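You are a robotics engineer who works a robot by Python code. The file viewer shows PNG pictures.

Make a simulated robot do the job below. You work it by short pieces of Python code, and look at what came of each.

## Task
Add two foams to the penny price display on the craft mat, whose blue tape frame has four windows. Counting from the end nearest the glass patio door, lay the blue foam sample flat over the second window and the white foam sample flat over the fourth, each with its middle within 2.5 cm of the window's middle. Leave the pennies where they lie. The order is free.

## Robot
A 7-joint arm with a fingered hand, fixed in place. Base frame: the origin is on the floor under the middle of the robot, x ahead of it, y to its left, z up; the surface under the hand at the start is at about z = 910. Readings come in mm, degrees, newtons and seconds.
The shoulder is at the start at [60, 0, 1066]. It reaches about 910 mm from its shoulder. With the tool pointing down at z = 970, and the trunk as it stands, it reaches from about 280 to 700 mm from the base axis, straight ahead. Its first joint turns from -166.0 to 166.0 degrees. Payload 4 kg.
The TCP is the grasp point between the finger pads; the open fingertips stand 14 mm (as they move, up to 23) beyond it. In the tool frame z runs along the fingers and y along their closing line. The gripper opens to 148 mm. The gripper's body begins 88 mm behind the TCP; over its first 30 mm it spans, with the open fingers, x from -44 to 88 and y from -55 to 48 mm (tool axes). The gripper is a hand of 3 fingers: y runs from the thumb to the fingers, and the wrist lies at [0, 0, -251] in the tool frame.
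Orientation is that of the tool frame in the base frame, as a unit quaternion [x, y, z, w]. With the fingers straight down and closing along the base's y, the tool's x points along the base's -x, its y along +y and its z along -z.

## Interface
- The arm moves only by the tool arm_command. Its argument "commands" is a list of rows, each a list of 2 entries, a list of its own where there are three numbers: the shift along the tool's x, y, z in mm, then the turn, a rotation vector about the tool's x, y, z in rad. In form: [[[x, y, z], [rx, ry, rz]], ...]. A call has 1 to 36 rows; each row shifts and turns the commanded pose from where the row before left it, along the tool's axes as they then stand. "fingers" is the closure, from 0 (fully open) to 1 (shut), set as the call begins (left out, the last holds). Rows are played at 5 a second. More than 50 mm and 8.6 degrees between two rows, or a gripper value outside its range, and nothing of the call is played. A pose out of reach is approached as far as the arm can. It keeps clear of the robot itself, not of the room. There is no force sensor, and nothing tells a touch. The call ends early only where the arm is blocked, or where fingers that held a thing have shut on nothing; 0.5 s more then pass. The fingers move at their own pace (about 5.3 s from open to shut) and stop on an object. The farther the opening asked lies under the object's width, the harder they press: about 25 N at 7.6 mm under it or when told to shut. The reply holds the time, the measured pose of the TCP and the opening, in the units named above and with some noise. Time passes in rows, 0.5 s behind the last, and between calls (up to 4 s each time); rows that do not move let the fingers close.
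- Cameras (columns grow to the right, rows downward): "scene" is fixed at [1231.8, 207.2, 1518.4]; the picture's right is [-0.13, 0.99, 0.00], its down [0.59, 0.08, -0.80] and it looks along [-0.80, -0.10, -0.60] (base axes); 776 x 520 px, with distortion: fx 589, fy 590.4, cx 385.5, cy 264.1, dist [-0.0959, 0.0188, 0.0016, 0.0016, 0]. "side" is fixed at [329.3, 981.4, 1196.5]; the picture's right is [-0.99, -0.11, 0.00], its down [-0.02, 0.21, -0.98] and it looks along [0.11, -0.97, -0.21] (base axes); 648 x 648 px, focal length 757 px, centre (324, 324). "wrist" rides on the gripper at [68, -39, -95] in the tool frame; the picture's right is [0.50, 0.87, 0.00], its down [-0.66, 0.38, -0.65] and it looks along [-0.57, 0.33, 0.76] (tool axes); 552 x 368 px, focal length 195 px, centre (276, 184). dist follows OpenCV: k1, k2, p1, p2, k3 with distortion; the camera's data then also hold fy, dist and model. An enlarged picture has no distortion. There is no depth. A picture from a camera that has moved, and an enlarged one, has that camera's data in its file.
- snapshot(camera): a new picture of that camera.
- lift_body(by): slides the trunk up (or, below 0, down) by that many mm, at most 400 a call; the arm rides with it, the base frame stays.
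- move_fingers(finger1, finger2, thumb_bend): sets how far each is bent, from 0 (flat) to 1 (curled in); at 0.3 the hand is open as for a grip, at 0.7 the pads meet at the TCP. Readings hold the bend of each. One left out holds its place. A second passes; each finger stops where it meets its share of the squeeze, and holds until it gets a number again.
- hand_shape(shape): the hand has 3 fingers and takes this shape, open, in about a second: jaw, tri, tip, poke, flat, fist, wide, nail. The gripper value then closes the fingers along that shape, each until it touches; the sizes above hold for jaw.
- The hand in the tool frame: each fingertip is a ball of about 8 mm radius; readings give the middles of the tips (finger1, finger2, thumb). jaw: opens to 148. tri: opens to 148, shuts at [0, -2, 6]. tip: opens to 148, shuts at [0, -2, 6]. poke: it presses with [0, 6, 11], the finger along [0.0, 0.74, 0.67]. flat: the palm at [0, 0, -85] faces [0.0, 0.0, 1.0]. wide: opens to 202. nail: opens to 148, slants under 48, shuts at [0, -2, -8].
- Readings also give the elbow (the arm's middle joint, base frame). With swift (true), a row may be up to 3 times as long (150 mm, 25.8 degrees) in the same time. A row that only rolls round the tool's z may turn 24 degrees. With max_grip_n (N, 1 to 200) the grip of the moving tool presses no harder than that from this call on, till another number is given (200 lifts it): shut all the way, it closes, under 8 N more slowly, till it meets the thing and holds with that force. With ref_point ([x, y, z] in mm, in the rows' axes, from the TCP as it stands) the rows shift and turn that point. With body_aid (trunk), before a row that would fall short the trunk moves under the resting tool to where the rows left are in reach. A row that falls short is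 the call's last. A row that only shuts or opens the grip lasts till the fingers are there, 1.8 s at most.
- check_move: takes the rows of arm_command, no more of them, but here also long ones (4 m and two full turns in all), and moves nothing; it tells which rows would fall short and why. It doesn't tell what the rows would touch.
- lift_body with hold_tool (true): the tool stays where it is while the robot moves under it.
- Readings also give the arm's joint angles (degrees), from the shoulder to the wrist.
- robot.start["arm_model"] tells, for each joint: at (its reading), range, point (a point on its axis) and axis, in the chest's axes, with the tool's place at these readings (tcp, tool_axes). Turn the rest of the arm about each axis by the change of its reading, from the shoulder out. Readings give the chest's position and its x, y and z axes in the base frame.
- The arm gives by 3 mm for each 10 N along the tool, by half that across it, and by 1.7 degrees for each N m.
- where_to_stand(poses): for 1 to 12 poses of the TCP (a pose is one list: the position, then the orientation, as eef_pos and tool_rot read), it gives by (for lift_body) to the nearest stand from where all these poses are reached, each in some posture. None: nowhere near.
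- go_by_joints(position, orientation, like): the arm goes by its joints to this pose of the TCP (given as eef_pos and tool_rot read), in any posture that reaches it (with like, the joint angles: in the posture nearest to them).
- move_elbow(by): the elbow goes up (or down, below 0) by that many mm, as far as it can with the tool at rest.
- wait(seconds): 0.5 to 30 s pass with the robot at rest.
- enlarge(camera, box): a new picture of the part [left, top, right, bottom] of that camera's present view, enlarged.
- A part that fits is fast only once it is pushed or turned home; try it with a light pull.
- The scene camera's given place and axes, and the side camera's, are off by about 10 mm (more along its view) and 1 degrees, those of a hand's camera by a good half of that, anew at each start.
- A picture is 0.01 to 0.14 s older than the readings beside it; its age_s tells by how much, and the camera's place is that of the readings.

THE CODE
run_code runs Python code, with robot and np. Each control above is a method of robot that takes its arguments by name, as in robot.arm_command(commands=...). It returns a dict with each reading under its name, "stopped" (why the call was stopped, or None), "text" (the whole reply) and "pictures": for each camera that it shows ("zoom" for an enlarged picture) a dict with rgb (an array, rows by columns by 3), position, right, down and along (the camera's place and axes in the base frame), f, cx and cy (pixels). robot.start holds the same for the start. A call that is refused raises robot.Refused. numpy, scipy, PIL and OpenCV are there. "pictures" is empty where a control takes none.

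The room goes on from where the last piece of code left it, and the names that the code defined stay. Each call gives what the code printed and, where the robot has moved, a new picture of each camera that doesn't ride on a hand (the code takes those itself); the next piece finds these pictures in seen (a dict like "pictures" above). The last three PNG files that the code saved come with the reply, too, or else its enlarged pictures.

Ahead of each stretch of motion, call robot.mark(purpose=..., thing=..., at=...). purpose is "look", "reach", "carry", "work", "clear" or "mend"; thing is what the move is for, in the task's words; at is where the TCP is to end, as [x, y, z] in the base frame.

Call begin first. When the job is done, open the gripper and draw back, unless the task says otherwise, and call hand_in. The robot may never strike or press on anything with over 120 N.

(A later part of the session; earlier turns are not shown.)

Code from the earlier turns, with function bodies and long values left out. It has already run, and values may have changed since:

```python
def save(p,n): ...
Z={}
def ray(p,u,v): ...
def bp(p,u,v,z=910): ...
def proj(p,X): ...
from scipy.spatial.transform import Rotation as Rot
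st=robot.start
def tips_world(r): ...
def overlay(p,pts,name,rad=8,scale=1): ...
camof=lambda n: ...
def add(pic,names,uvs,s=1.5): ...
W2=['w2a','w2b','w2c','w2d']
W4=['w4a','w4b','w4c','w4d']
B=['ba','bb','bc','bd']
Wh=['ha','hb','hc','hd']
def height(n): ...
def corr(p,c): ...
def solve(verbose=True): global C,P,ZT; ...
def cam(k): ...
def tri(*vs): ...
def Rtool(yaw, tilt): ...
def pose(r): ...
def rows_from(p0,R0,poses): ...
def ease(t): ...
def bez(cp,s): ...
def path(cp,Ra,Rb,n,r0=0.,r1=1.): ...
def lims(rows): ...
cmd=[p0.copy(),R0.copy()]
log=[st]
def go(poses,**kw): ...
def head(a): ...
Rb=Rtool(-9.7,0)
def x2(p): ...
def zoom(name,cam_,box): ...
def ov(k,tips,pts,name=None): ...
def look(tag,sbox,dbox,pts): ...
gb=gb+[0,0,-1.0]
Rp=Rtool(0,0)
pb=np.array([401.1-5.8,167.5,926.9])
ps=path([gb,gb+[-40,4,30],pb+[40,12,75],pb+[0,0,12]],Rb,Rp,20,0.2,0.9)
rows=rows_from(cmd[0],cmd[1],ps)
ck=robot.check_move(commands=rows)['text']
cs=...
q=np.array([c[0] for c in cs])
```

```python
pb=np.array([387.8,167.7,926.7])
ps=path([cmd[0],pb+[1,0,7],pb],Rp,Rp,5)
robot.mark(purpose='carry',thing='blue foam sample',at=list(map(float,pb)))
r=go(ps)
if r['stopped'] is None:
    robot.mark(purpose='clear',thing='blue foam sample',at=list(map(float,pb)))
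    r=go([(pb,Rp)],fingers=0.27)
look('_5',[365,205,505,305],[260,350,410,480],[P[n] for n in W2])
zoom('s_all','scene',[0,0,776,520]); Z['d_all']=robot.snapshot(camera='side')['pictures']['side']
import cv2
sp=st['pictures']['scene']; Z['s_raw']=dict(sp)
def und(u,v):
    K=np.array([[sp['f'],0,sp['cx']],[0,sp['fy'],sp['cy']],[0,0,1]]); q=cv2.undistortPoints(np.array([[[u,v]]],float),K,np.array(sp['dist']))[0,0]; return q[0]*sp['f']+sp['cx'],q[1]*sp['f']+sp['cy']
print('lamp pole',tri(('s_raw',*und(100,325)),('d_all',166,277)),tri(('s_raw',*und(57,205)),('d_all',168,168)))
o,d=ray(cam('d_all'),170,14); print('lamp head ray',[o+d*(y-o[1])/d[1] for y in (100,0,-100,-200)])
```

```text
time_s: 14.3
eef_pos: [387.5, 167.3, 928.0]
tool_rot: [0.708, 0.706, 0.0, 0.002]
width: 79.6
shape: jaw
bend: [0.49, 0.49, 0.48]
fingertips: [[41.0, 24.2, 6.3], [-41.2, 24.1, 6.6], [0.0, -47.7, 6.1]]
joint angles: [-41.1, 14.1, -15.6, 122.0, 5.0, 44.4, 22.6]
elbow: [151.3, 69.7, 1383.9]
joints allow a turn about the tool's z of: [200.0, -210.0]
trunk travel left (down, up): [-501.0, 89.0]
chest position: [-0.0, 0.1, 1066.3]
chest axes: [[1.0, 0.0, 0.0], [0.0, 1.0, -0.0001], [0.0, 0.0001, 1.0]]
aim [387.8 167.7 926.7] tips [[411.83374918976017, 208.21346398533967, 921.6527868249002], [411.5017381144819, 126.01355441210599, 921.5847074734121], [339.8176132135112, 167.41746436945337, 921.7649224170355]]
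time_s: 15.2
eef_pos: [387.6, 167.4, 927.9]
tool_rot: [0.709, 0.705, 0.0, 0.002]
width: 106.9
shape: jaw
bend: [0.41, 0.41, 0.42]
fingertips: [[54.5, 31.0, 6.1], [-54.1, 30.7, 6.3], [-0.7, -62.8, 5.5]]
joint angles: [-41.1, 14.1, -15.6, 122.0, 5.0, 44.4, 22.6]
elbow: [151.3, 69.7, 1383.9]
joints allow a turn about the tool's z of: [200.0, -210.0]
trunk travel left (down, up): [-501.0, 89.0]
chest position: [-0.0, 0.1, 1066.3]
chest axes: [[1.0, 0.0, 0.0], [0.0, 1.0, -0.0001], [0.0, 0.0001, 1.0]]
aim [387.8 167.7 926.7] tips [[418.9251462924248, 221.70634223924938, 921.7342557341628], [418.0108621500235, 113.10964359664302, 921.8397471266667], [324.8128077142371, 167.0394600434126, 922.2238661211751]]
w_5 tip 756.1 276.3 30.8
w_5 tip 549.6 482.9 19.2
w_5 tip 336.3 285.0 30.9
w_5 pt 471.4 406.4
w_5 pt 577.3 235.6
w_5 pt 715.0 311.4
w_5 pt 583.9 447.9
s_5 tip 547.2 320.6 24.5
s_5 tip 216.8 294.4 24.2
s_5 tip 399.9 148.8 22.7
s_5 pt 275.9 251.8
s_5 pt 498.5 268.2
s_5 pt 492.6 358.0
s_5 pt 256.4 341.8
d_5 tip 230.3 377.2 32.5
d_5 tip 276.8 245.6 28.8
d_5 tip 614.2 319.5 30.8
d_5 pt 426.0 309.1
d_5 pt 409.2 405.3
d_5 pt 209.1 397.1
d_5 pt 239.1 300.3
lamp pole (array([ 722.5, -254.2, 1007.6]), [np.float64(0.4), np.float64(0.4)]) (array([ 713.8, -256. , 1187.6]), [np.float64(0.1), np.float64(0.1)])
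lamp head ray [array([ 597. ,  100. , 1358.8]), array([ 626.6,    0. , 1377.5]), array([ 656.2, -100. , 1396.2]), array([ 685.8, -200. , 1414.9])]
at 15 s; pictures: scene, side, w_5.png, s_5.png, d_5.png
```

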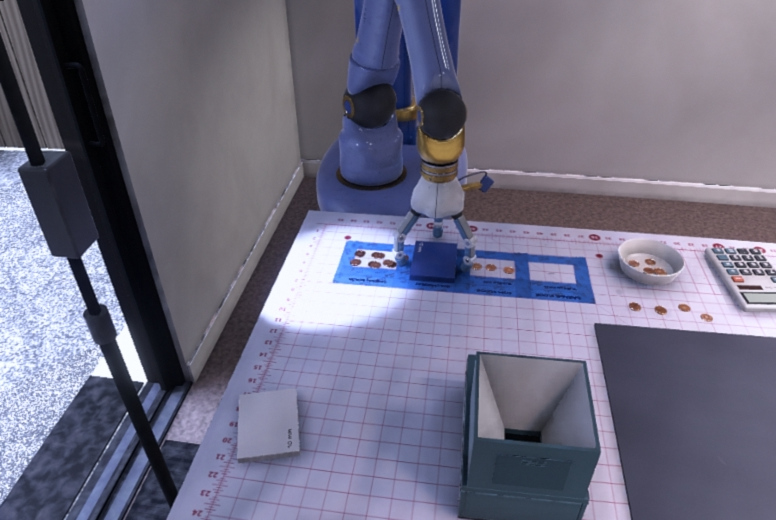

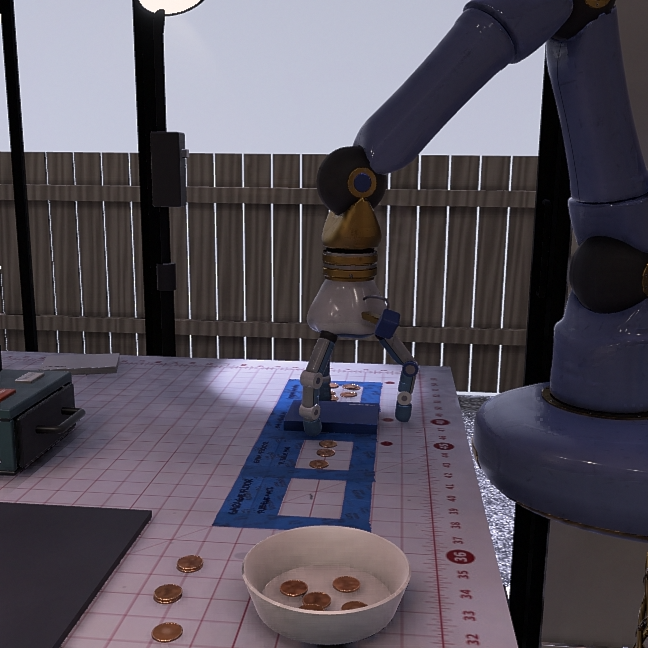

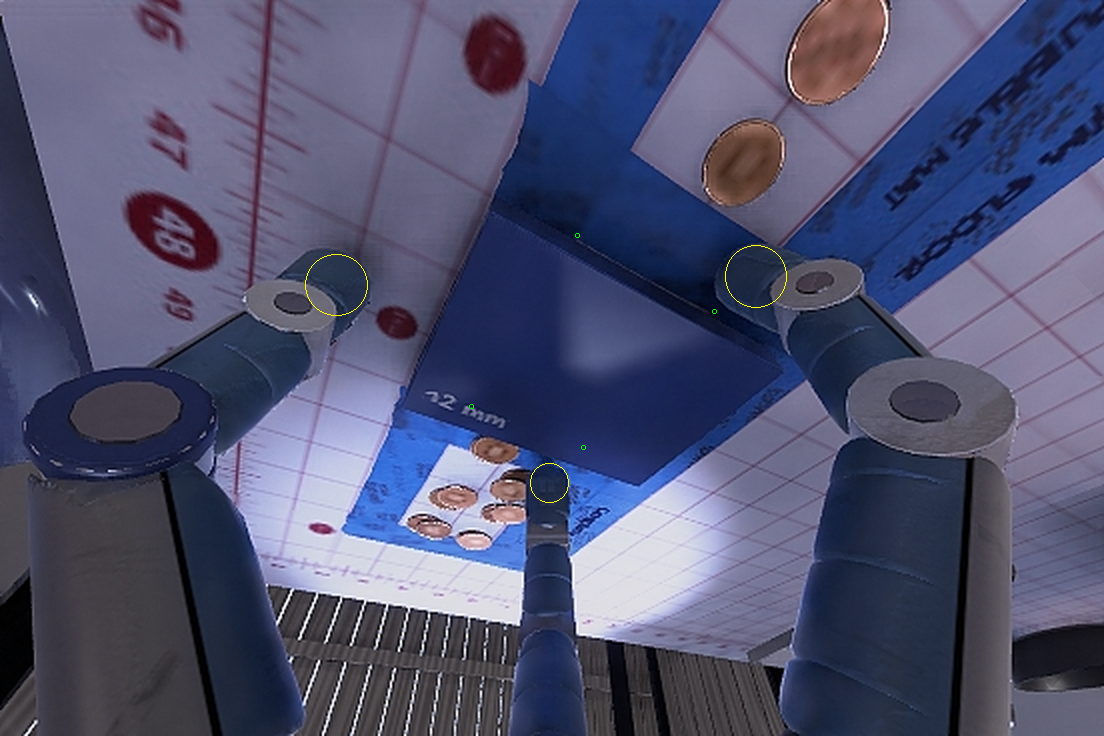

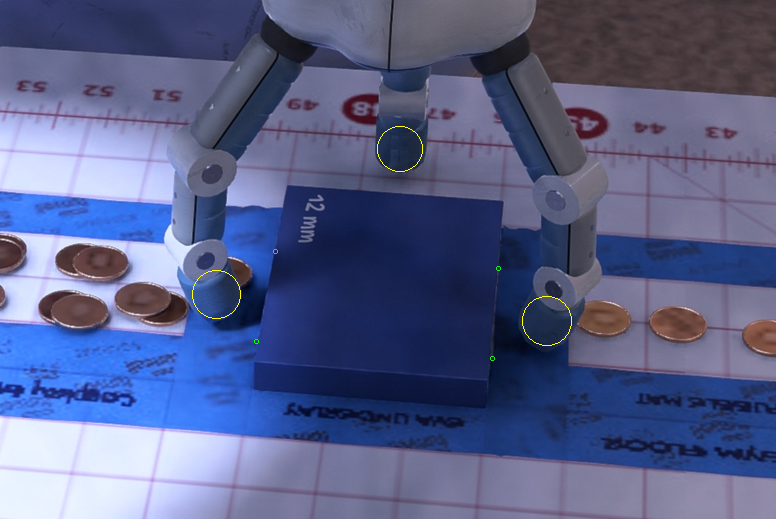

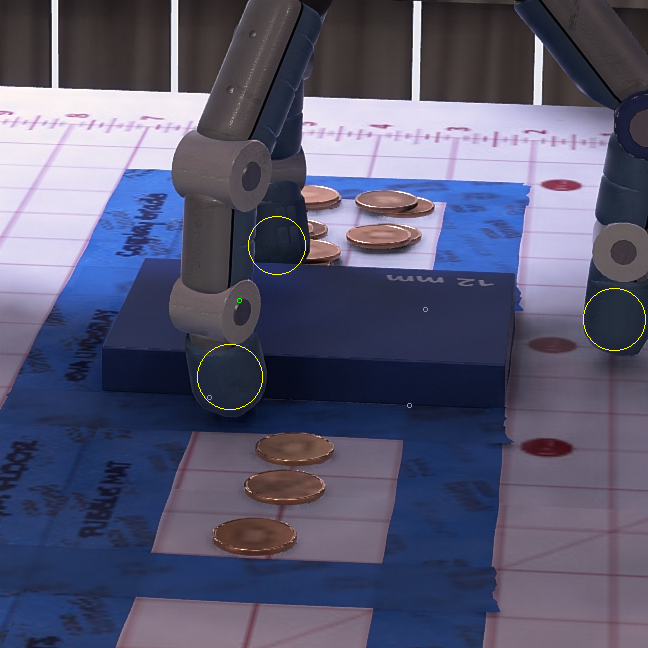

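```python
cs=[tri(('s_5',288,185),('d_5',514,274)),tri(('s_5',503,201),('d_5',505,364)),tri(('s_5',488,379),('d_5',103,347)),tri(('s_5',255,361),('d_5',145,258))]
q=np.array([c[0] for c in cs]); print('blue',q,q.mean(0),np.linalg.norm(q-np.roll(q,-1,0),axis=1))
assert np.linalg.norm(q.mean(0)[:2]-[401.1,166.4])<12
Rz60=Rot.from_euler('z',60,degrees=True).as_matrix()
TILT=25.5
Gw=Rtool(17.27,TILT); Rw=Gw@Rz60
cw=np.array([776.1,-16.6,919.3]); pinch=np.array([0,-26.4,6.])
gw=cw-Gw@pinch; print('gw',gw,'wristdist',np.linalg.norm(gw-251*Rw[:,2]-[60,0,1066]))
hw=gw+[-10,0,32]
ps=path([cmd[0],cmd[0]+[0,0,110],hw+[-50,22,55],hw],Rp,Rw,24,0.17,0.92)
print([(p-cmd[0]) for p,_ in ps[:6]])
tp=np.array(log[-1]['fingertips']); print('lowest tip',[round((p+tp@R.T)[:,2].min()-8) for p,R in ps])
rows=rows_from(cmd[0],cmd[1],ps); ck=robot.check_move(commands=rows_from(cmd[0],cmd[1],ps+[(gw,Rw)]))['text']; print(ck,lims(rows))
assert 'every row is in reach' in ck
robot.mark(purpose='reach',thing='white foam sample',at=list(map(float,gw)))
r=go(ps,fingers=0.30)
look('_6',[180,330,375,480],[10,280,170,400],[P[n] for n in Wh])
```

```text
blue [[351.6 130.2 921.9]
 [352.1 204.4 921.9]
 [453.  204.2 922.2]
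 [452.7 129.7 922.2]] [402.4 167.1 922.1] [ 74.3 101.   74.5 101. ]
gw [796.4 -10.3 936.1] wristdist 641.9314357576867
[array([ 0.1, -0. ,  2.4]), array([ 0.9, -0.4,  9.3]), array([ 4.2, -1.9, 19.8]), array([11.8, -5.3, 32. ]), array([ 24.3, -10.9,  43.8]), array([ 41. , -18.4,  54.2])]
lowest tip [915, 922, 932, 944, 956, 966, 974, 980, 984, 987, 988, 988, 987, 985, 982, 979, 974, 970, 964, 959, 952, 947, 942, 941]
every row is in reach
fingertips at the last pose, as now bent (base frame): [[853.0, 7.0, 958.0], [788.0, -70.0, 918.0], [756.0, 33.0, 918.0]] (np.float64(29.729842544458133), np.float64(4.107856139002391))
time_s: 20.3
eef_pos: [786.9, -10.3, 969.0]
tool_rot: [0.894, 0.392, 0.216, 0.025]
width: 102.6
shape: jaw
bend: [0.42, 0.42, 0.43]
fingertips: [[51.4, 30.7, 6.3], [-51.1, 29.9, 5.4], [-0.6, -60.1, 6.4]]
joint angles: [-4.1, 57.9, -21.6, 44.2, 32.0, 58.6, 26.8]
elbow: [363.0, 8.7, 1215.4]
joints allow a turn about the tool's z of: [150.0, -220.0]
trunk travel left (down, up): [-501.0, 89.0]
chest position: [0.2, 0.1, 1066.3]
chest axes: [[1.0, 0.0, -0.0002], [0.0, 1.0, -0.0001], [0.0002, 0.0001, 1.0]]
aim [786.4 -10.3 968.1] tips [[841.4490716180371, 5.831299734748008, 988.7058355437666], [779.0901020915214, -66.6633159398149, 951.7790211971633], [747.6697776702417, 31.628455249599813, 950.1234458563]]
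w_6 tip 747.8 283.4 30.2
w_6 tip 553.1 479.9 19.5
w_6 tip 351.4 286.3 30.4
w_6 pt 449.0 476.7
w_6 pt 307.5 368.9
w_6 pt 534.1 190.3
w_6 pt 620.1 338.0
s_6 tip 338.2 345.4 24.4
s_6 tip 214.9 248.4 21.7
s_6 tip 496.5 212.5 21.3
s_6 pt 263.4 221.0
s_6 pt 456.4 196.5
s_6 pt 467.1 409.9
s_6 pt 252.0 440.8
d_6 tip 62.1 224.1 23.6
d_6 tip 330.4 290.4 22.0
d_6 tip 304.7 361.4 24.2
d_6 pt 443.0 377.6
d_6 pt 429.9 431.3
d_6 pt 116.5 444.2
d_6 pt 149.9 389.0
at 20 s; pictures: scene, side, w_6.png, s_6.png, d_6.png
```

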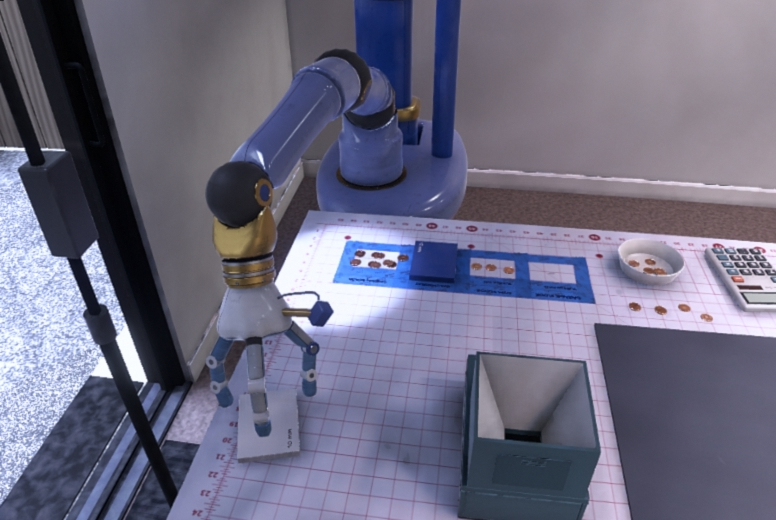

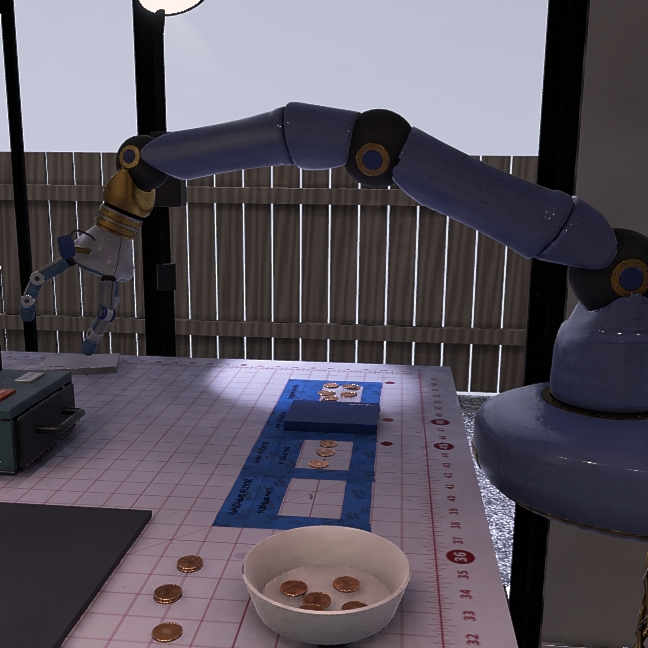

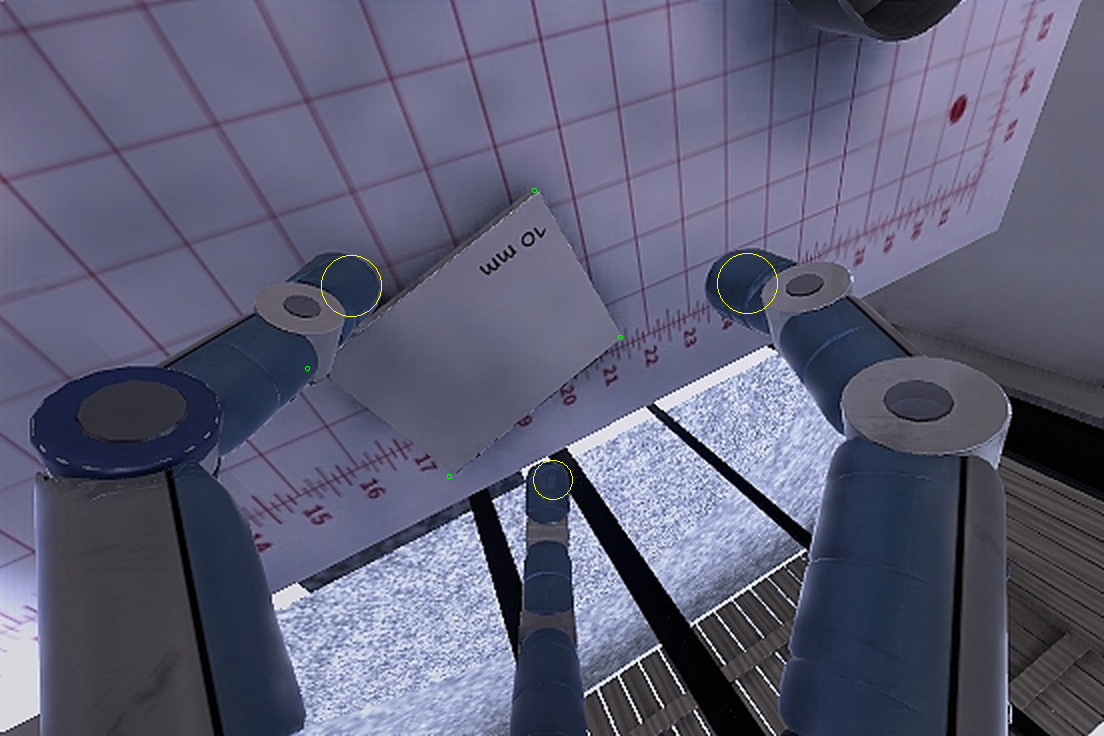

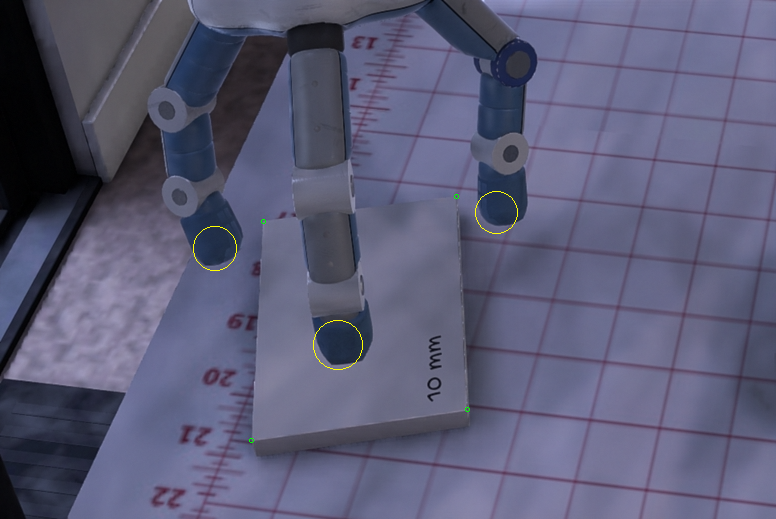

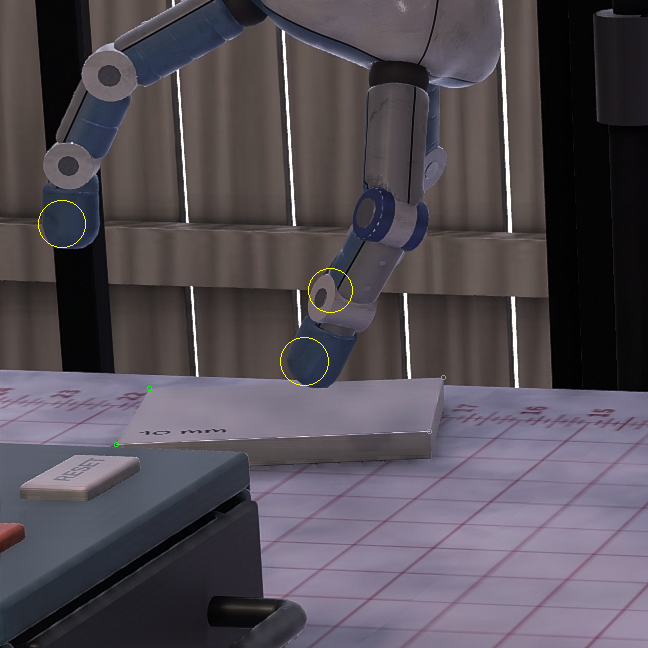

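```python
T=tips_world(log[-1])
print(tri(('s_6',342,341),('d_6',69,225))[0]-T[0],tri(('s_6',500,206),('d_6',312,363))[0]-T[2])
gw=np.array([798.0,-11.0,935.4]); g1=gw+[0,0,1.7]
robot.mark(purpose='reach',thing='white foam sample',at=list(map(float,gw)))
r=go(path([cmd[0],g1+[0,0,20],g1],Rw,Rw,6))
tz=tips_world(r)[1:,2]
if r['stopped'] is None and tz.max()<923:
    r=go([(gw+[0,0,.8],Rw),(gw,Rw),(gw,Rw)],fingers=0.48,max_grip_n=10)
look('_7',[195,360,351,480],[10,280,170,400],[P[n] for n in Wh]+[(P['ha']+P['hd'])/2,(P['hb']+P['hc'])/2])
```

```text
[-2.4  0.4 -0.3] [-3.   0.7  0. ]
time_s: 21.8
eef_pos: [797.1, -11.3, 937.4]
tool_rot: [0.893, 0.392, 0.217, 0.025]
width: 102.6
shape: jaw
bend: [0.42, 0.42, 0.42]
fingertips: [[51.4, 30.7, 6.3], [-51.1, 29.9, 5.4], [-0.6, -60.1, 6.4]]
joint angles: [-3.1, 62.6, -20.9, 40.1, 32.3, 57.5, 27.1]
elbow: [375.7, 2.4, 1190.5]
joints allow a turn about the tool's z of: [150.0, -210.0]
trunk travel left (down, up): [-501.0, 89.0]
chest position: [-0.0, 0.1, 1066.4]
chest axes: [[1.0, 0.0, 0.0], [0.0, 1.0, -0.0001], [0.0, 0.0001, 1.0]]
aim [798.  -11.  937.1] tips [[851.5916821431539, 4.862272245343789, 957.2387885990266], [789.3754445965118, -67.65712901233145, 920.1203804062164], [757.8767891737008, 30.609606868857153, 918.4671031119503]]
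time_s: 23.5
eef_pos: [798.2, -13.0, 934.9]
tool_rot: [0.894, 0.392, 0.217, 0.024]
width: 73.2
shape: jaw
bend: [0.55, 0.51, 0.48]
fingertips: [[30.8, 17.3, 5.1], [-37.3, 21.2, 5.5], [-0.4, -49.1, 6.0]]
joint angles: [-3.1, 62.7, -20.8, 40.2, 32.4, 57.3, 27.0]
elbow: [373.4, 4.9, 1189.9]
joints allow a turn about the tool's z of: [150.0, -210.0]
trunk travel left (down, up): [-501.0, 89.0]
chest position: [0.1, 0.1, 1066.3]
chest axes: [[1.0, 0.0, -0.0001], [0.0, 1.0, 0.0], [0.0001, 0.0, 1.0]]
aim [798.  -11.  935.4] tips [[830.6527266094657, -2.4218359626810884, 945.333742435524], [792.7338296862273, -53.48157950757821, 920.6752784676657], [766.5165815314348, 21.440685712572396, 918.869711113221]]
w_7 tip 653.5 322.8 28.0
w_7 tip 548.5 453.6 20.6
w_7 tip 392.3 305.2 29.0
w_7 pt 431.4 542.4
w_7 pt 242.9 431.3
w_7 pt 533.2 201.9
w_7 pt 636.3 375.2
w_7 pt 534.9 457.9
w_7 pt 390.1 314.9
s_7 tip 348.9 367.6 28.8
s_7 tip 234.4 292.5 26.8
s_7 tip 502.1 252.2 26.4
s_7 pt 250.4 149.3
s_7 pt 490.6 118.8
s_7 pt 503.9 384.5
s_7 pt 236.1 423.0
s_7 pt 243.6 278.7
s_7 pt 496.9 244.5
d_7 tip 112.7 344.0 23.2
d_7 tip 284.0 381.1 22.2
d_7 tip 268.0 442.7 23.8
d_7 pt 443.0 377.6
d_7 pt 429.9 431.3
d_7 pt 116.5 444.2
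d_7 pt 149.9 389.0
d_7 pt 297.8 383.2
d_7 pt 274.7 437.7
at 24 s; pictures: scene, side, w_7.png, s_7.png, d_7.png
```

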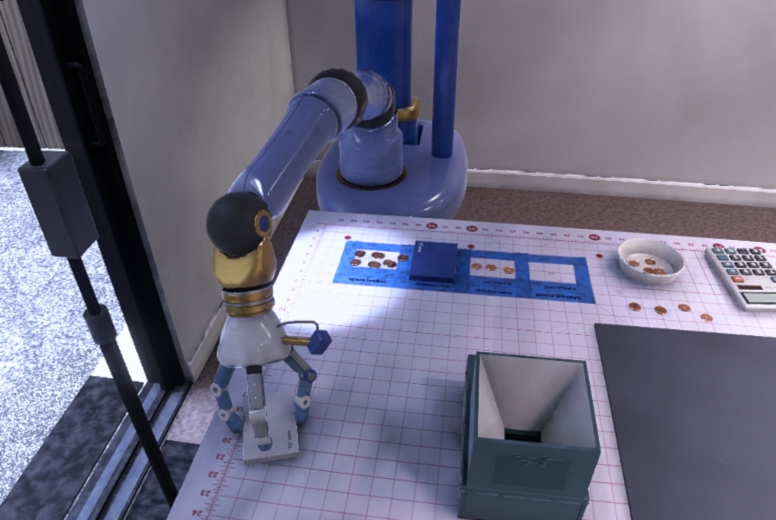

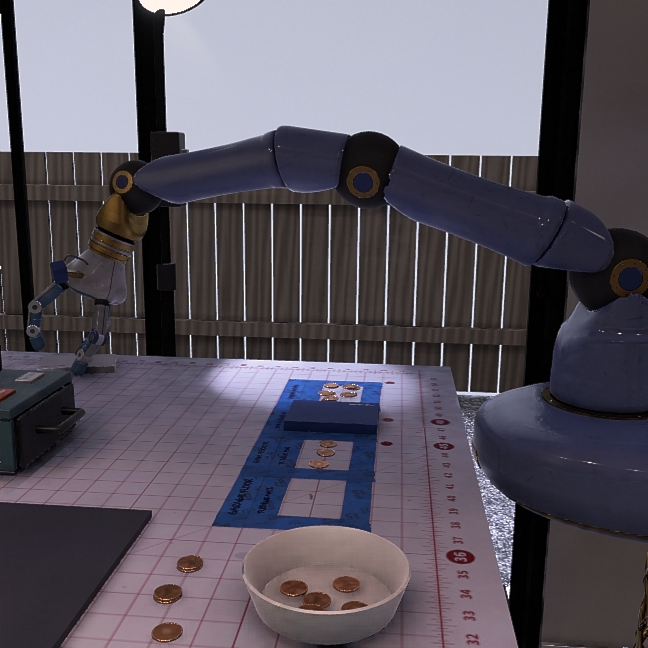

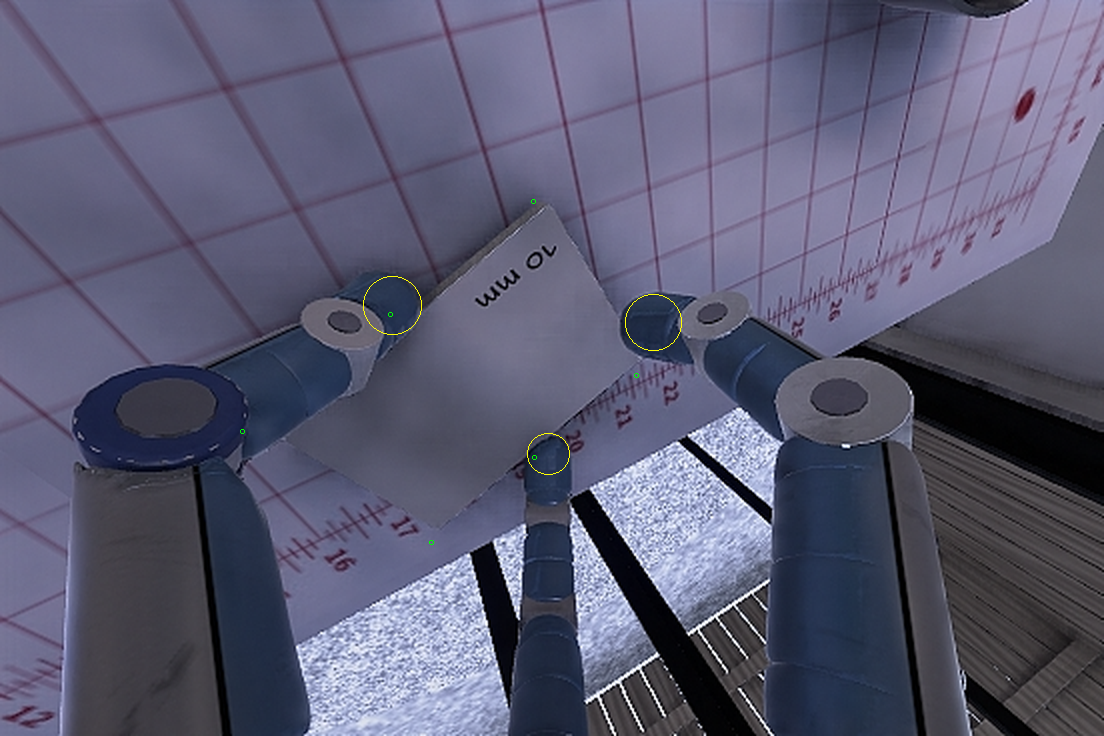

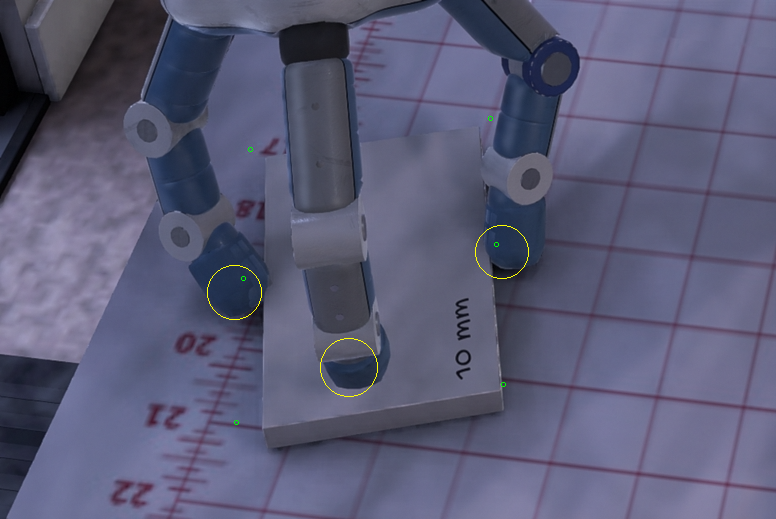

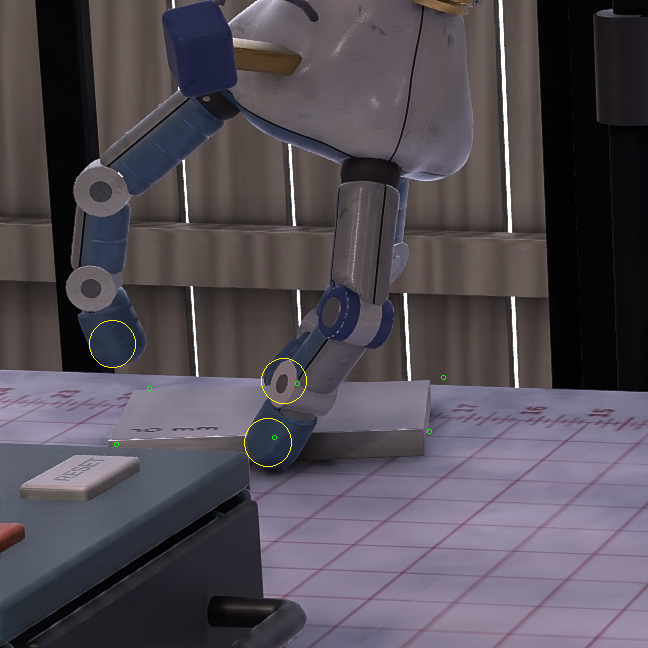

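```python
G4=Rtool(0,TILT); R4=G4@Rz60
p4=np.array([401.7,369.5,919.8])-G4@np.array([0,-23.,6])
robot.mark(purpose='carry',thing='white foam sample',at=list(map(float,p4)))
r=go(path([gw,gw+[-2,0,25],gw+[-30,12,40]],Rw,Rw,6))
look('_8',[200,330,356,450],[20,260,180,400],[])
```

```text
time_s: 25.2
eef_pos: [768.7, -1.4, 975.1]
tool_rot: [0.893, 0.392, 0.217, 0.025]
width: 76.9
shape: jaw
bend: [0.52, 0.5, 0.48]
fingertips: [[35.7, 20.7, 6.1], [-37.4, 23.3, 6.3], [0.1, -50.3, 5.8]]
joint angles: [-6.4, 52.5, -21.1, 53.4, 31.3, 54.9, 25.7]
elbow: [348.3, 18.7, 1245.1]
joints allow a turn about the tool's z of: [150.0, -220.0]
trunk travel left (down, up): [-501.0, 89.0]
chest position: [0.2, -0.0, 1066.3]
chest axes: [[1.0, 0.0, -0.0002], [0.0, 1.0, 0.0], [0.0002, 0.0, 1.0]]
aim [768.    1.  975.4] tips [[806.820486630818, 10.47253137930793, 987.1855904976537], [764.9807571281113, -43.33145469635882, 960.6341664772779], [736.4135210602037, 34.160105303521014, 959.0749512177784]]
w_8 tip 669.8 312.7 28.3
w_8 tip 550.2 454.2 20.5
w_8 tip 383.4 301.8 29.3
s_8 tip 376.7 335.0 29.5
s_8 tip 252.7 262.9 27.2
s_8 tip 533.6 219.2 26.7
d_8 tip 113.8 274.6 23.8
d_8 tip 300.9 321.7 22.6
d_8 tip 292.6 378.4 24.3
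at 25 s; pictures: scene, side, w_8.png, s_8.png, d_8.png
```

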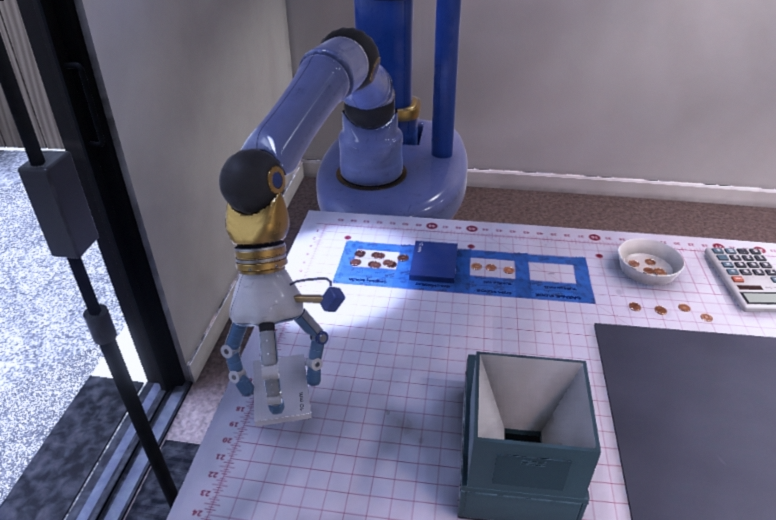

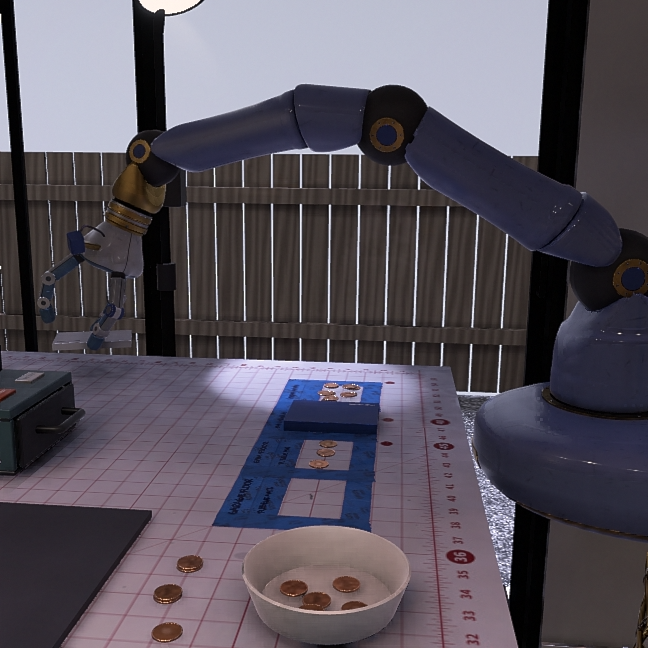

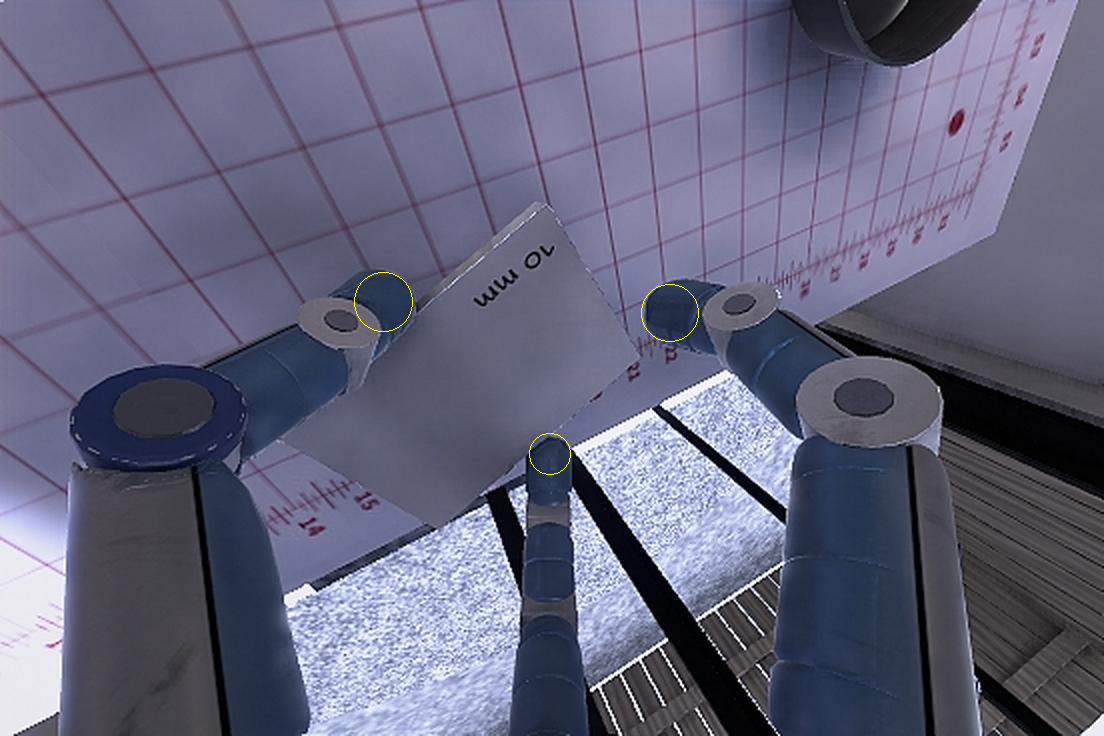

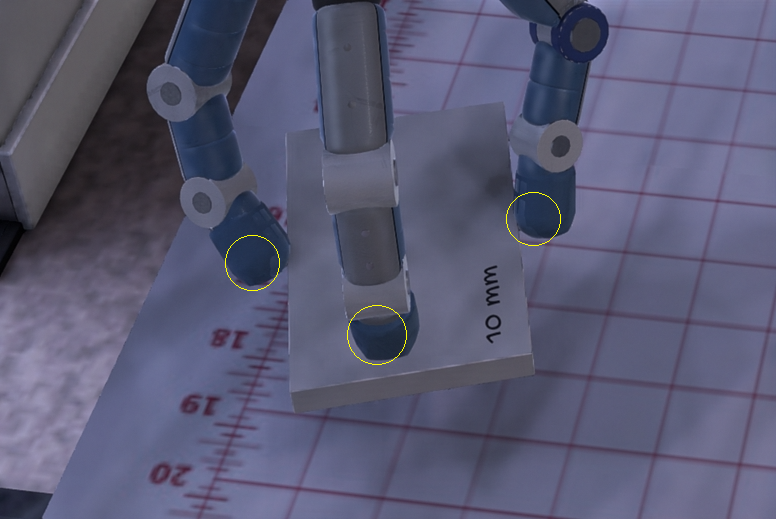

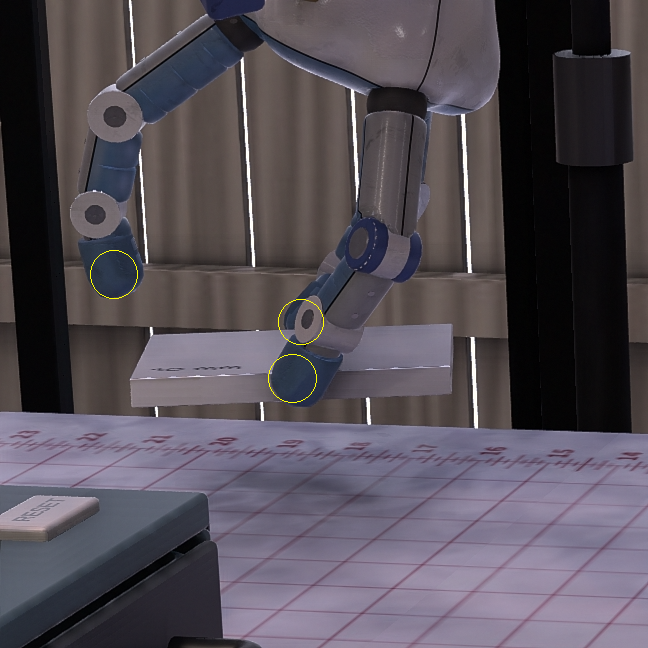

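```python
cs=[tri(('s_8',286,133),('d_8',452,323)),tri(('s_8',503,102),('d_8',453,367)),tri(('s_8',532,351),('d_8',131,378)),tri(('s_8',291,389),('d_8',152,334))]
q=np.array([c[0] for c in cs]); ax=q[2]+q[3]-q[0]-q[1]; yaw=np.degrees(np.arctan2(ax[1],ax[0])); print(q,q.mean(0),yaw,np.linalg.norm(q-np.roll(q,-1,0),axis=1))
inhand=Rw.T@(q.mean(0)-(cmd[0]+[-1.5,-1,0])); print(inhand)
R4=Rtool(17.27-yaw,TILT)@Rz60
p4=np.array([401.7,369.3,920.6])-R4@inhand; print(p4)
ps=path([cmd[0],[610,50,1005],p4+[70,-70,95],p4+[0,0,9]],Rw,R4,28,0.05,0.9)
print(np.array([p for p,_ in ps])[::2])
rows=rows_from(cmd[0],cmd[1],ps); ck=robot.check_move(commands=rows_from(cmd[0],cmd[1],ps+[(p4,R4)]))['text']; print(ck,lims(rows))
assert 'every row is in reach' in ck and 933<p4[2]<939
robot.mark(purpose='carry',thing='white foam sample',at=list(map(float,p4)))
r=go(ps)
look('_9',[480,215,630,315],[225,405,405,565],[P[n] for n in W4])
```

```text
[[712.5 -50.7 960.1]
 [689.8  12.7 959.3]
 [785.9  46.2 960.6]
 [807.7 -17.3 960.7]] [749.   -2.3 960.2] 19.25023012623957 [ 67.3 101.7  67.2 100.9]
[-17.7 -13.7   6.2]
[419.  365.7 935.8]
[[ 766.2    1.6  975.7]
 [ 752.4    6.5  978.3]
 [ 727.8   17.9  982.9]
 [ 695.9   37.5  988.7]
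 [ 660.2   65.6  994.7]
 [ 623.3  101.3  999.7]
 [ 586.8  142.5 1002.8]
 [ 551.9  186.7 1003.3]
 [ 519.5  231.1 1000.2]
 [ 490.   272.9  993.3]
 [ 464.3  309.3  982.5]
 [ 443.2  337.6  968.7]
 [ 428.1  355.9  955.1]
 [ 420.   364.6  946.1]]
every row is in reach
fingertips at the last pose, as now bent (base frame): [[459.0, 363.0, 948.0], [401.0, 326.0, 921.0], [400.0, 409.0, 920.0]] (np.float64(28.125544337114786), np.float64(1.212193134206278))
time_s: 31.2
eef_pos: [418.5, 365.3, 943.3]
tool_rot: [0.946, 0.238, 0.212, 0.061]
width: 77.4
shape: jaw
bend: [0.52, 0.5, 0.47]
fingertips: [[35.7, 20.7, 6.1], [-37.4, 23.3, 6.3], [0.1, -50.3, 5.8]]
joint angles: [-92.3, 33.8, -48.0, 105.3, 6.7, 35.2, 109.8]
elbow: [81.6, 204.4, 1334.2]
joints allow a turn about the tool's z of: [100.0, -330.0]
trunk travel left (down, up): [-501.0, 89.0]
chest position: [-0.0, 0.2, 1066.5]
chest axes: [[1.0, 0.0, 0.0], [0.0, 1.0, -0.0002], [0.0, 0.0002, 1.0]]
aim [419.  365.7 944.8] tips [[458.355278262391, 364.0052068284636, 955.5503185783199], [401.2933864880402, 326.91666874953137, 928.7400434902147], [399.7298105926167, 409.4921712614662, 927.2229359394136]]
w_9 tip 667.4 313.1 28.3
w_9 tip 548.9 454.5 20.5
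w_9 tip 381.0 302.8 29.3
w_9 pt 483.0 462.4
w_9 pt 325.5 341.7
w_9 pt 455.5 236.2
w_9 pt 574.4 385.3
s_9 tip 390.5 291.4 25.7
s_9 tip 248.2 243.9 24.0
s_9 tip 501.5 263.0 24.1
s_9 pt 248.4 245.1
s_9 pt 478.3 260.6
s_9 pt 493.1 354.7
s_9 pt 254.4 335.1
d_9 tip 92.6 174.2 32.9
d_9 tip 341.0 231.2 31.2
d_9 tip 310.5 375.3 35.3
d_9 pt 436.4 309.4
d_9 pt 415.6 446.4
d_9 pt 190.2 432.1
d_9 pt 240.3 298.7
at 31 s; pictures: scene, side, w_9.png, s_9.png, d_9.png
```

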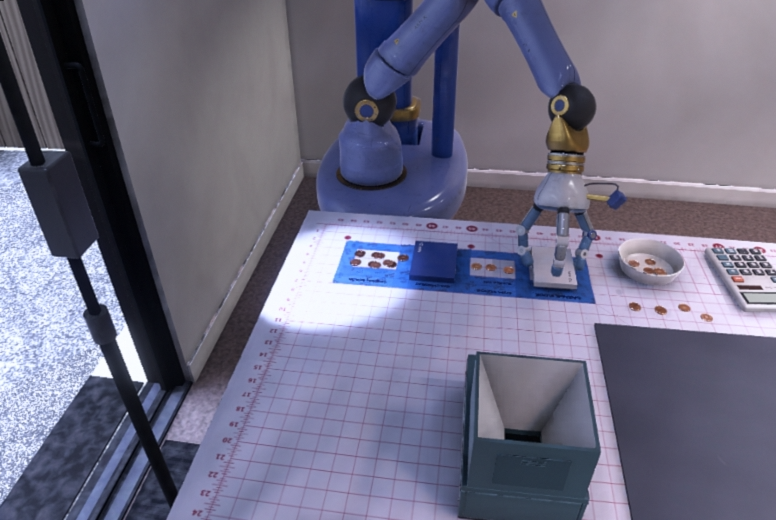

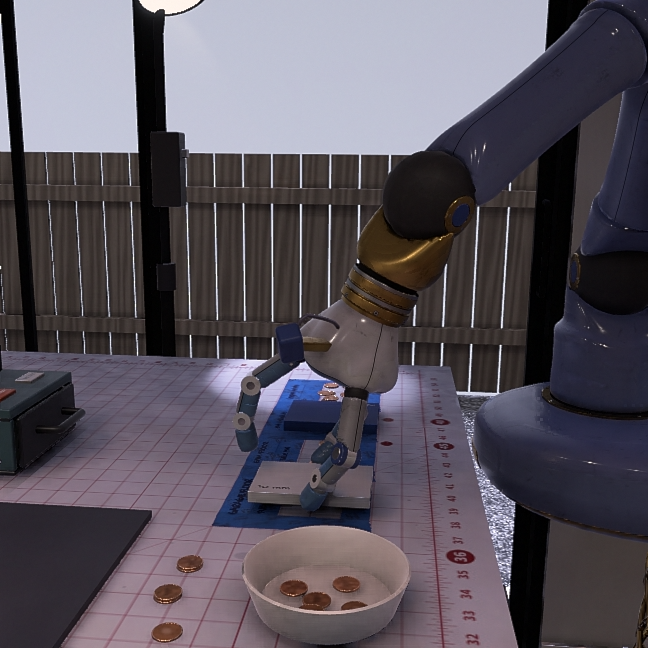

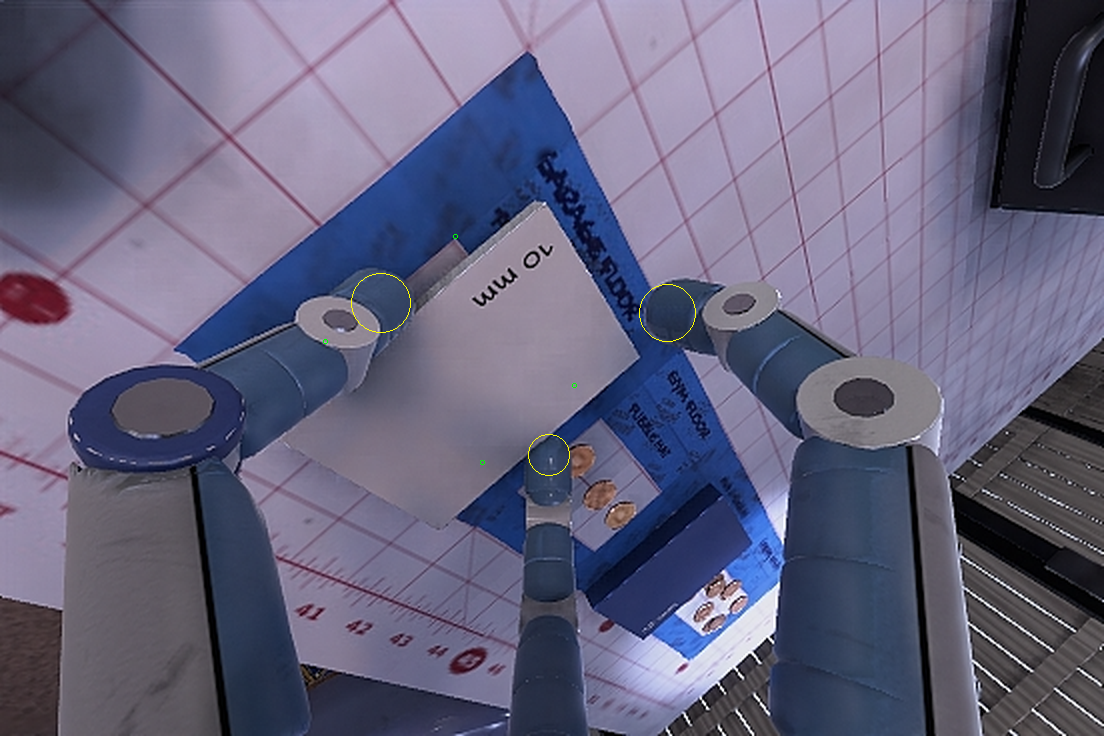

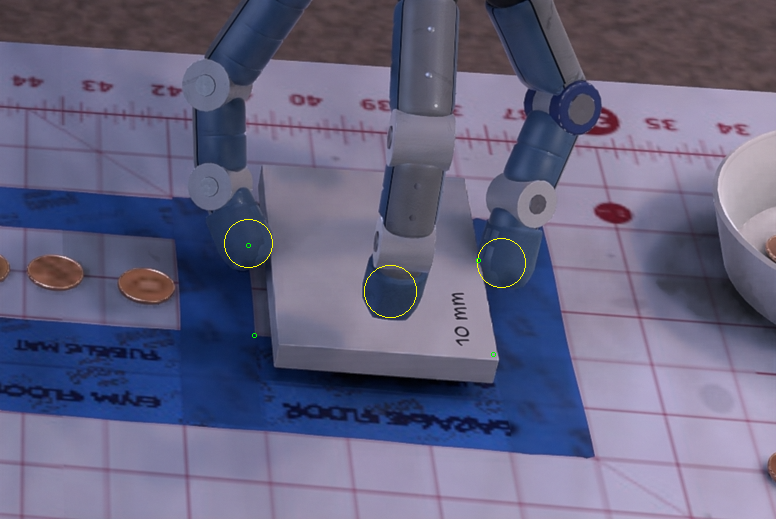

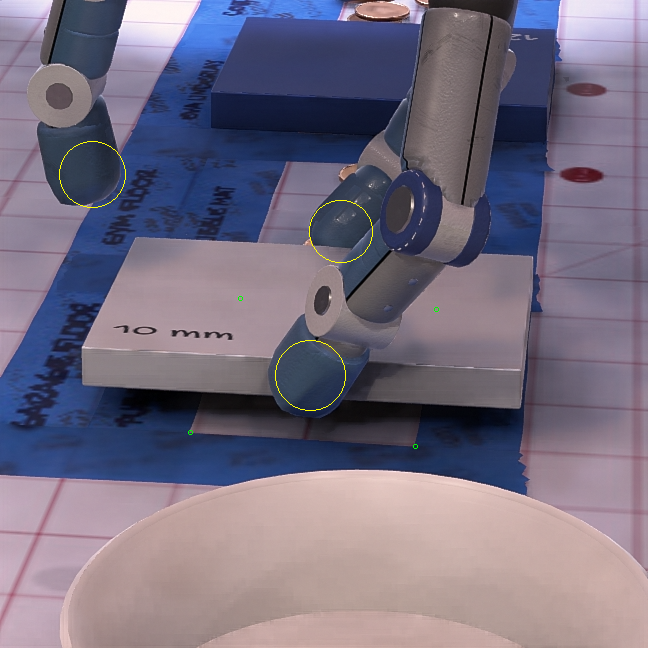

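```python
cs=[tri(('s_9',262,165),('d_9',533,256)),tri(('s_9',464,179),('d_9',523,371)),tri(('s_9',498,359),('d_9',82,348)),tri(('s_9',275,343),('d_9',135,237))]
q=np.array([c[0] for c in cs]); print(q,q.mean(0))
d=np.array([403.5,371.,920.6])-q.mean(0); print(d); assert np.linalg.norm(d)<13
p4=cmd[0]+d
robot.mark(purpose='carry',thing='white foam sample',at=list(map(float,p4)))
r=go(path([cmd[0],p4+[0,0,4],p4],R4,R4,4))
assert r['stopped'] is None
end=p4+[0,0,130]
up=path([p4+[0,0,2.5],end],R4,R4,10)
print(robot.check_move(commands=rows_from(cmd[0],cmd[1],up))['text'])
robot.mark(purpose='clear',thing='white foam sample',at=list(map(float,end)))
r=go([(p4+[0,0,z],R4) for z in (.8,1.6,2.2,2.5)],fingers=0.29)
assert r['width']>99
r=go(up)
look('_10',[335,205,615,325],[200,360,400,560],[P[n] for n in W2+W4])
```

```text
[[351.9 334.3 927.4]
 [352.  402.4 927.5]
 [453.4 402.1 928.1]
 [453.3 333.  927.5]] [402.7 368.  927.6]
[ 0.8  3.  -7. ]
time_s: 32.3
eef_pos: [419.7, 367.5, 937.9]
tool_rot: [0.946, 0.238, 0.212, 0.061]
width: 77.4
shape: jaw
bend: [0.52, 0.5, 0.47]
fingertips: [[35.7, 20.7, 6.1], [-37.4, 23.3, 6.3], [0.1, -50.3, 5.8]]
joint angles: [-91.7, 34.7, -47.3, 105.1, 7.2, 34.6, 109.8]
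elbow: [79.3, 213.8, 1328.1]
joints allow a turn about the tool's z of: [100.0, -330.0]
trunk travel left (down, up): [-501.0, 89.0]
chest position: [0.1, 0.2, 1066.5]
chest axes: [[1.0, 0.0, -0.0001], [0.0, 1.0, -0.0002], [0.0001, 0.0002, 1.0]]
aim [419.8 368.7 937.8] tips [[459.55527826239097, 366.2052068284636, 950.1503185783199], [402.4933864880402, 329.11666874953136, 923.3400434902147], [400.92981059261666, 411.69217126146617, 921.8229359394136]]
every row is in reach
fingertips at the last pose, as now bent (base frame): [[460.0, 367.0, 1080.0], [402.0, 330.0, 1053.0], [401.0, 412.0, 1051.0]]
time_s: 34.5
eef_pos: [419.8, 367.6, 940.2]
tool_rot: [0.946, 0.238, 0.212, 0.061]
width: 104.5
shape: jaw
bend: [0.42, 0.41, 0.42]
fingertips: [[51.4, 30.0, 5.6], [-53.4, 30.6, 4.5], [0.1, -60.6, 6.8]]
joint angles: [-91.9, 34.5, -47.5, 104.8, 7.1, 35.0, 109.8]
elbow: [79.7, 210.2, 1331.4]
joints allow a turn about the tool's z of: [100.0, -330.0]
trunk travel left (down, up): [-501.0, 89.0]
chest position: [-0.0, 0.2, 1066.5]
chest axes: [[1.0, 0.0, 0.0], [0.0, 1.0, -0.0002], [0.0, 0.0002, 1.0]]
aim [419.8 368.7 940.3] tips [[475.8974406758479, 365.60902197005674, 960.7531787347847], [392.1670500137469, 315.2070474143318, 922.8919500112476], [397.0891876327826, 420.8344352520683, 920.9926080631858]]
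time_s: 37.0
eef_pos: [419.2, 369.2, 1067.3]
tool_rot: [0.946, 0.238, 0.213, 0.06]
width: 104.5
shape: jaw
bend: [0.42, 0.41, 0.42]
fingertips: [[51.4, 30.0, 5.6], [-52.9, 30.5, 5.9], [0.1, -60.6, 6.8]]
joint angles: [-96.2, 24.7, -53.5, 94.1, 0.5, 53.6, 110.0]
elbow: [68.2, 164.6, 1361.6]
joints allow a turn about the tool's z of: [100.0, -300.0]
trunk travel left (down, up): [-501.0, 89.0]
chest position: [-0.0, 0.2, 1066.5]
chest axes: [[1.0, 0.0, 0.0], [0.0, 1.0, -0.0002], [0.0, 0.0002, 1.0]]
aim [ 419.8  368.7 1067.8] tips [[475.2693870942271, 367.1908920181224, 1087.9278286786289], [392.57970183772784, 317.1419270206061, 1048.7315654019023], [396.4872445476343, 422.46739414849543, 1048.186511035662]]
w_10 tip 741.5 278.9 30.5
w_10 tip 548.7 478.2 19.3
w_10 tip 344.4 278.3 30.5
w_10 pt 585.6 487.7
w_10 pt 543.7 447.7
w_10 pt 587.3 409.6
w_10 pt 625.7 453.9
w_10 pt 444.8 352.7
w_10 pt 352.2 265.9
w_10 pt 422.7 209.1
w_10 pt 501.5 305.6
s_10 tip 660.1 93.7 15.5
s_10 tip 542.0 73.5 13.9
s_10 tip 731.8 88.8 14.1
s_10 pt 215.6 228.3
s_10 pt 333.2 236.9
s_10 pt 330.0 284.3
s_10 pt 205.3 275.8
s_10 pt 532.6 251.6
s_10 pt 657.3 260.0
s_10 pt 665.3 311.1
s_10 pt 535.8 300.4
d_10 tip 91.9 -213.4 31.0
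d_10 tip 426.1 -96.6 28.8
d_10 tip 370.8 -0.8 33.8
d_10 pt 513.9 167.0
d_10 pt 501.3 239.2
d_10 pt 351.2 233.1
d_10 pt 373.8 160.5
d_10 pt 473.8 392.0
d_10 pt 455.0 515.2
d_10 pt 252.2 502.4
d_10 pt 297.3 382.3
at 37 s; pictures: scene, side, w_10.png, s_10.png, d_10.png
```

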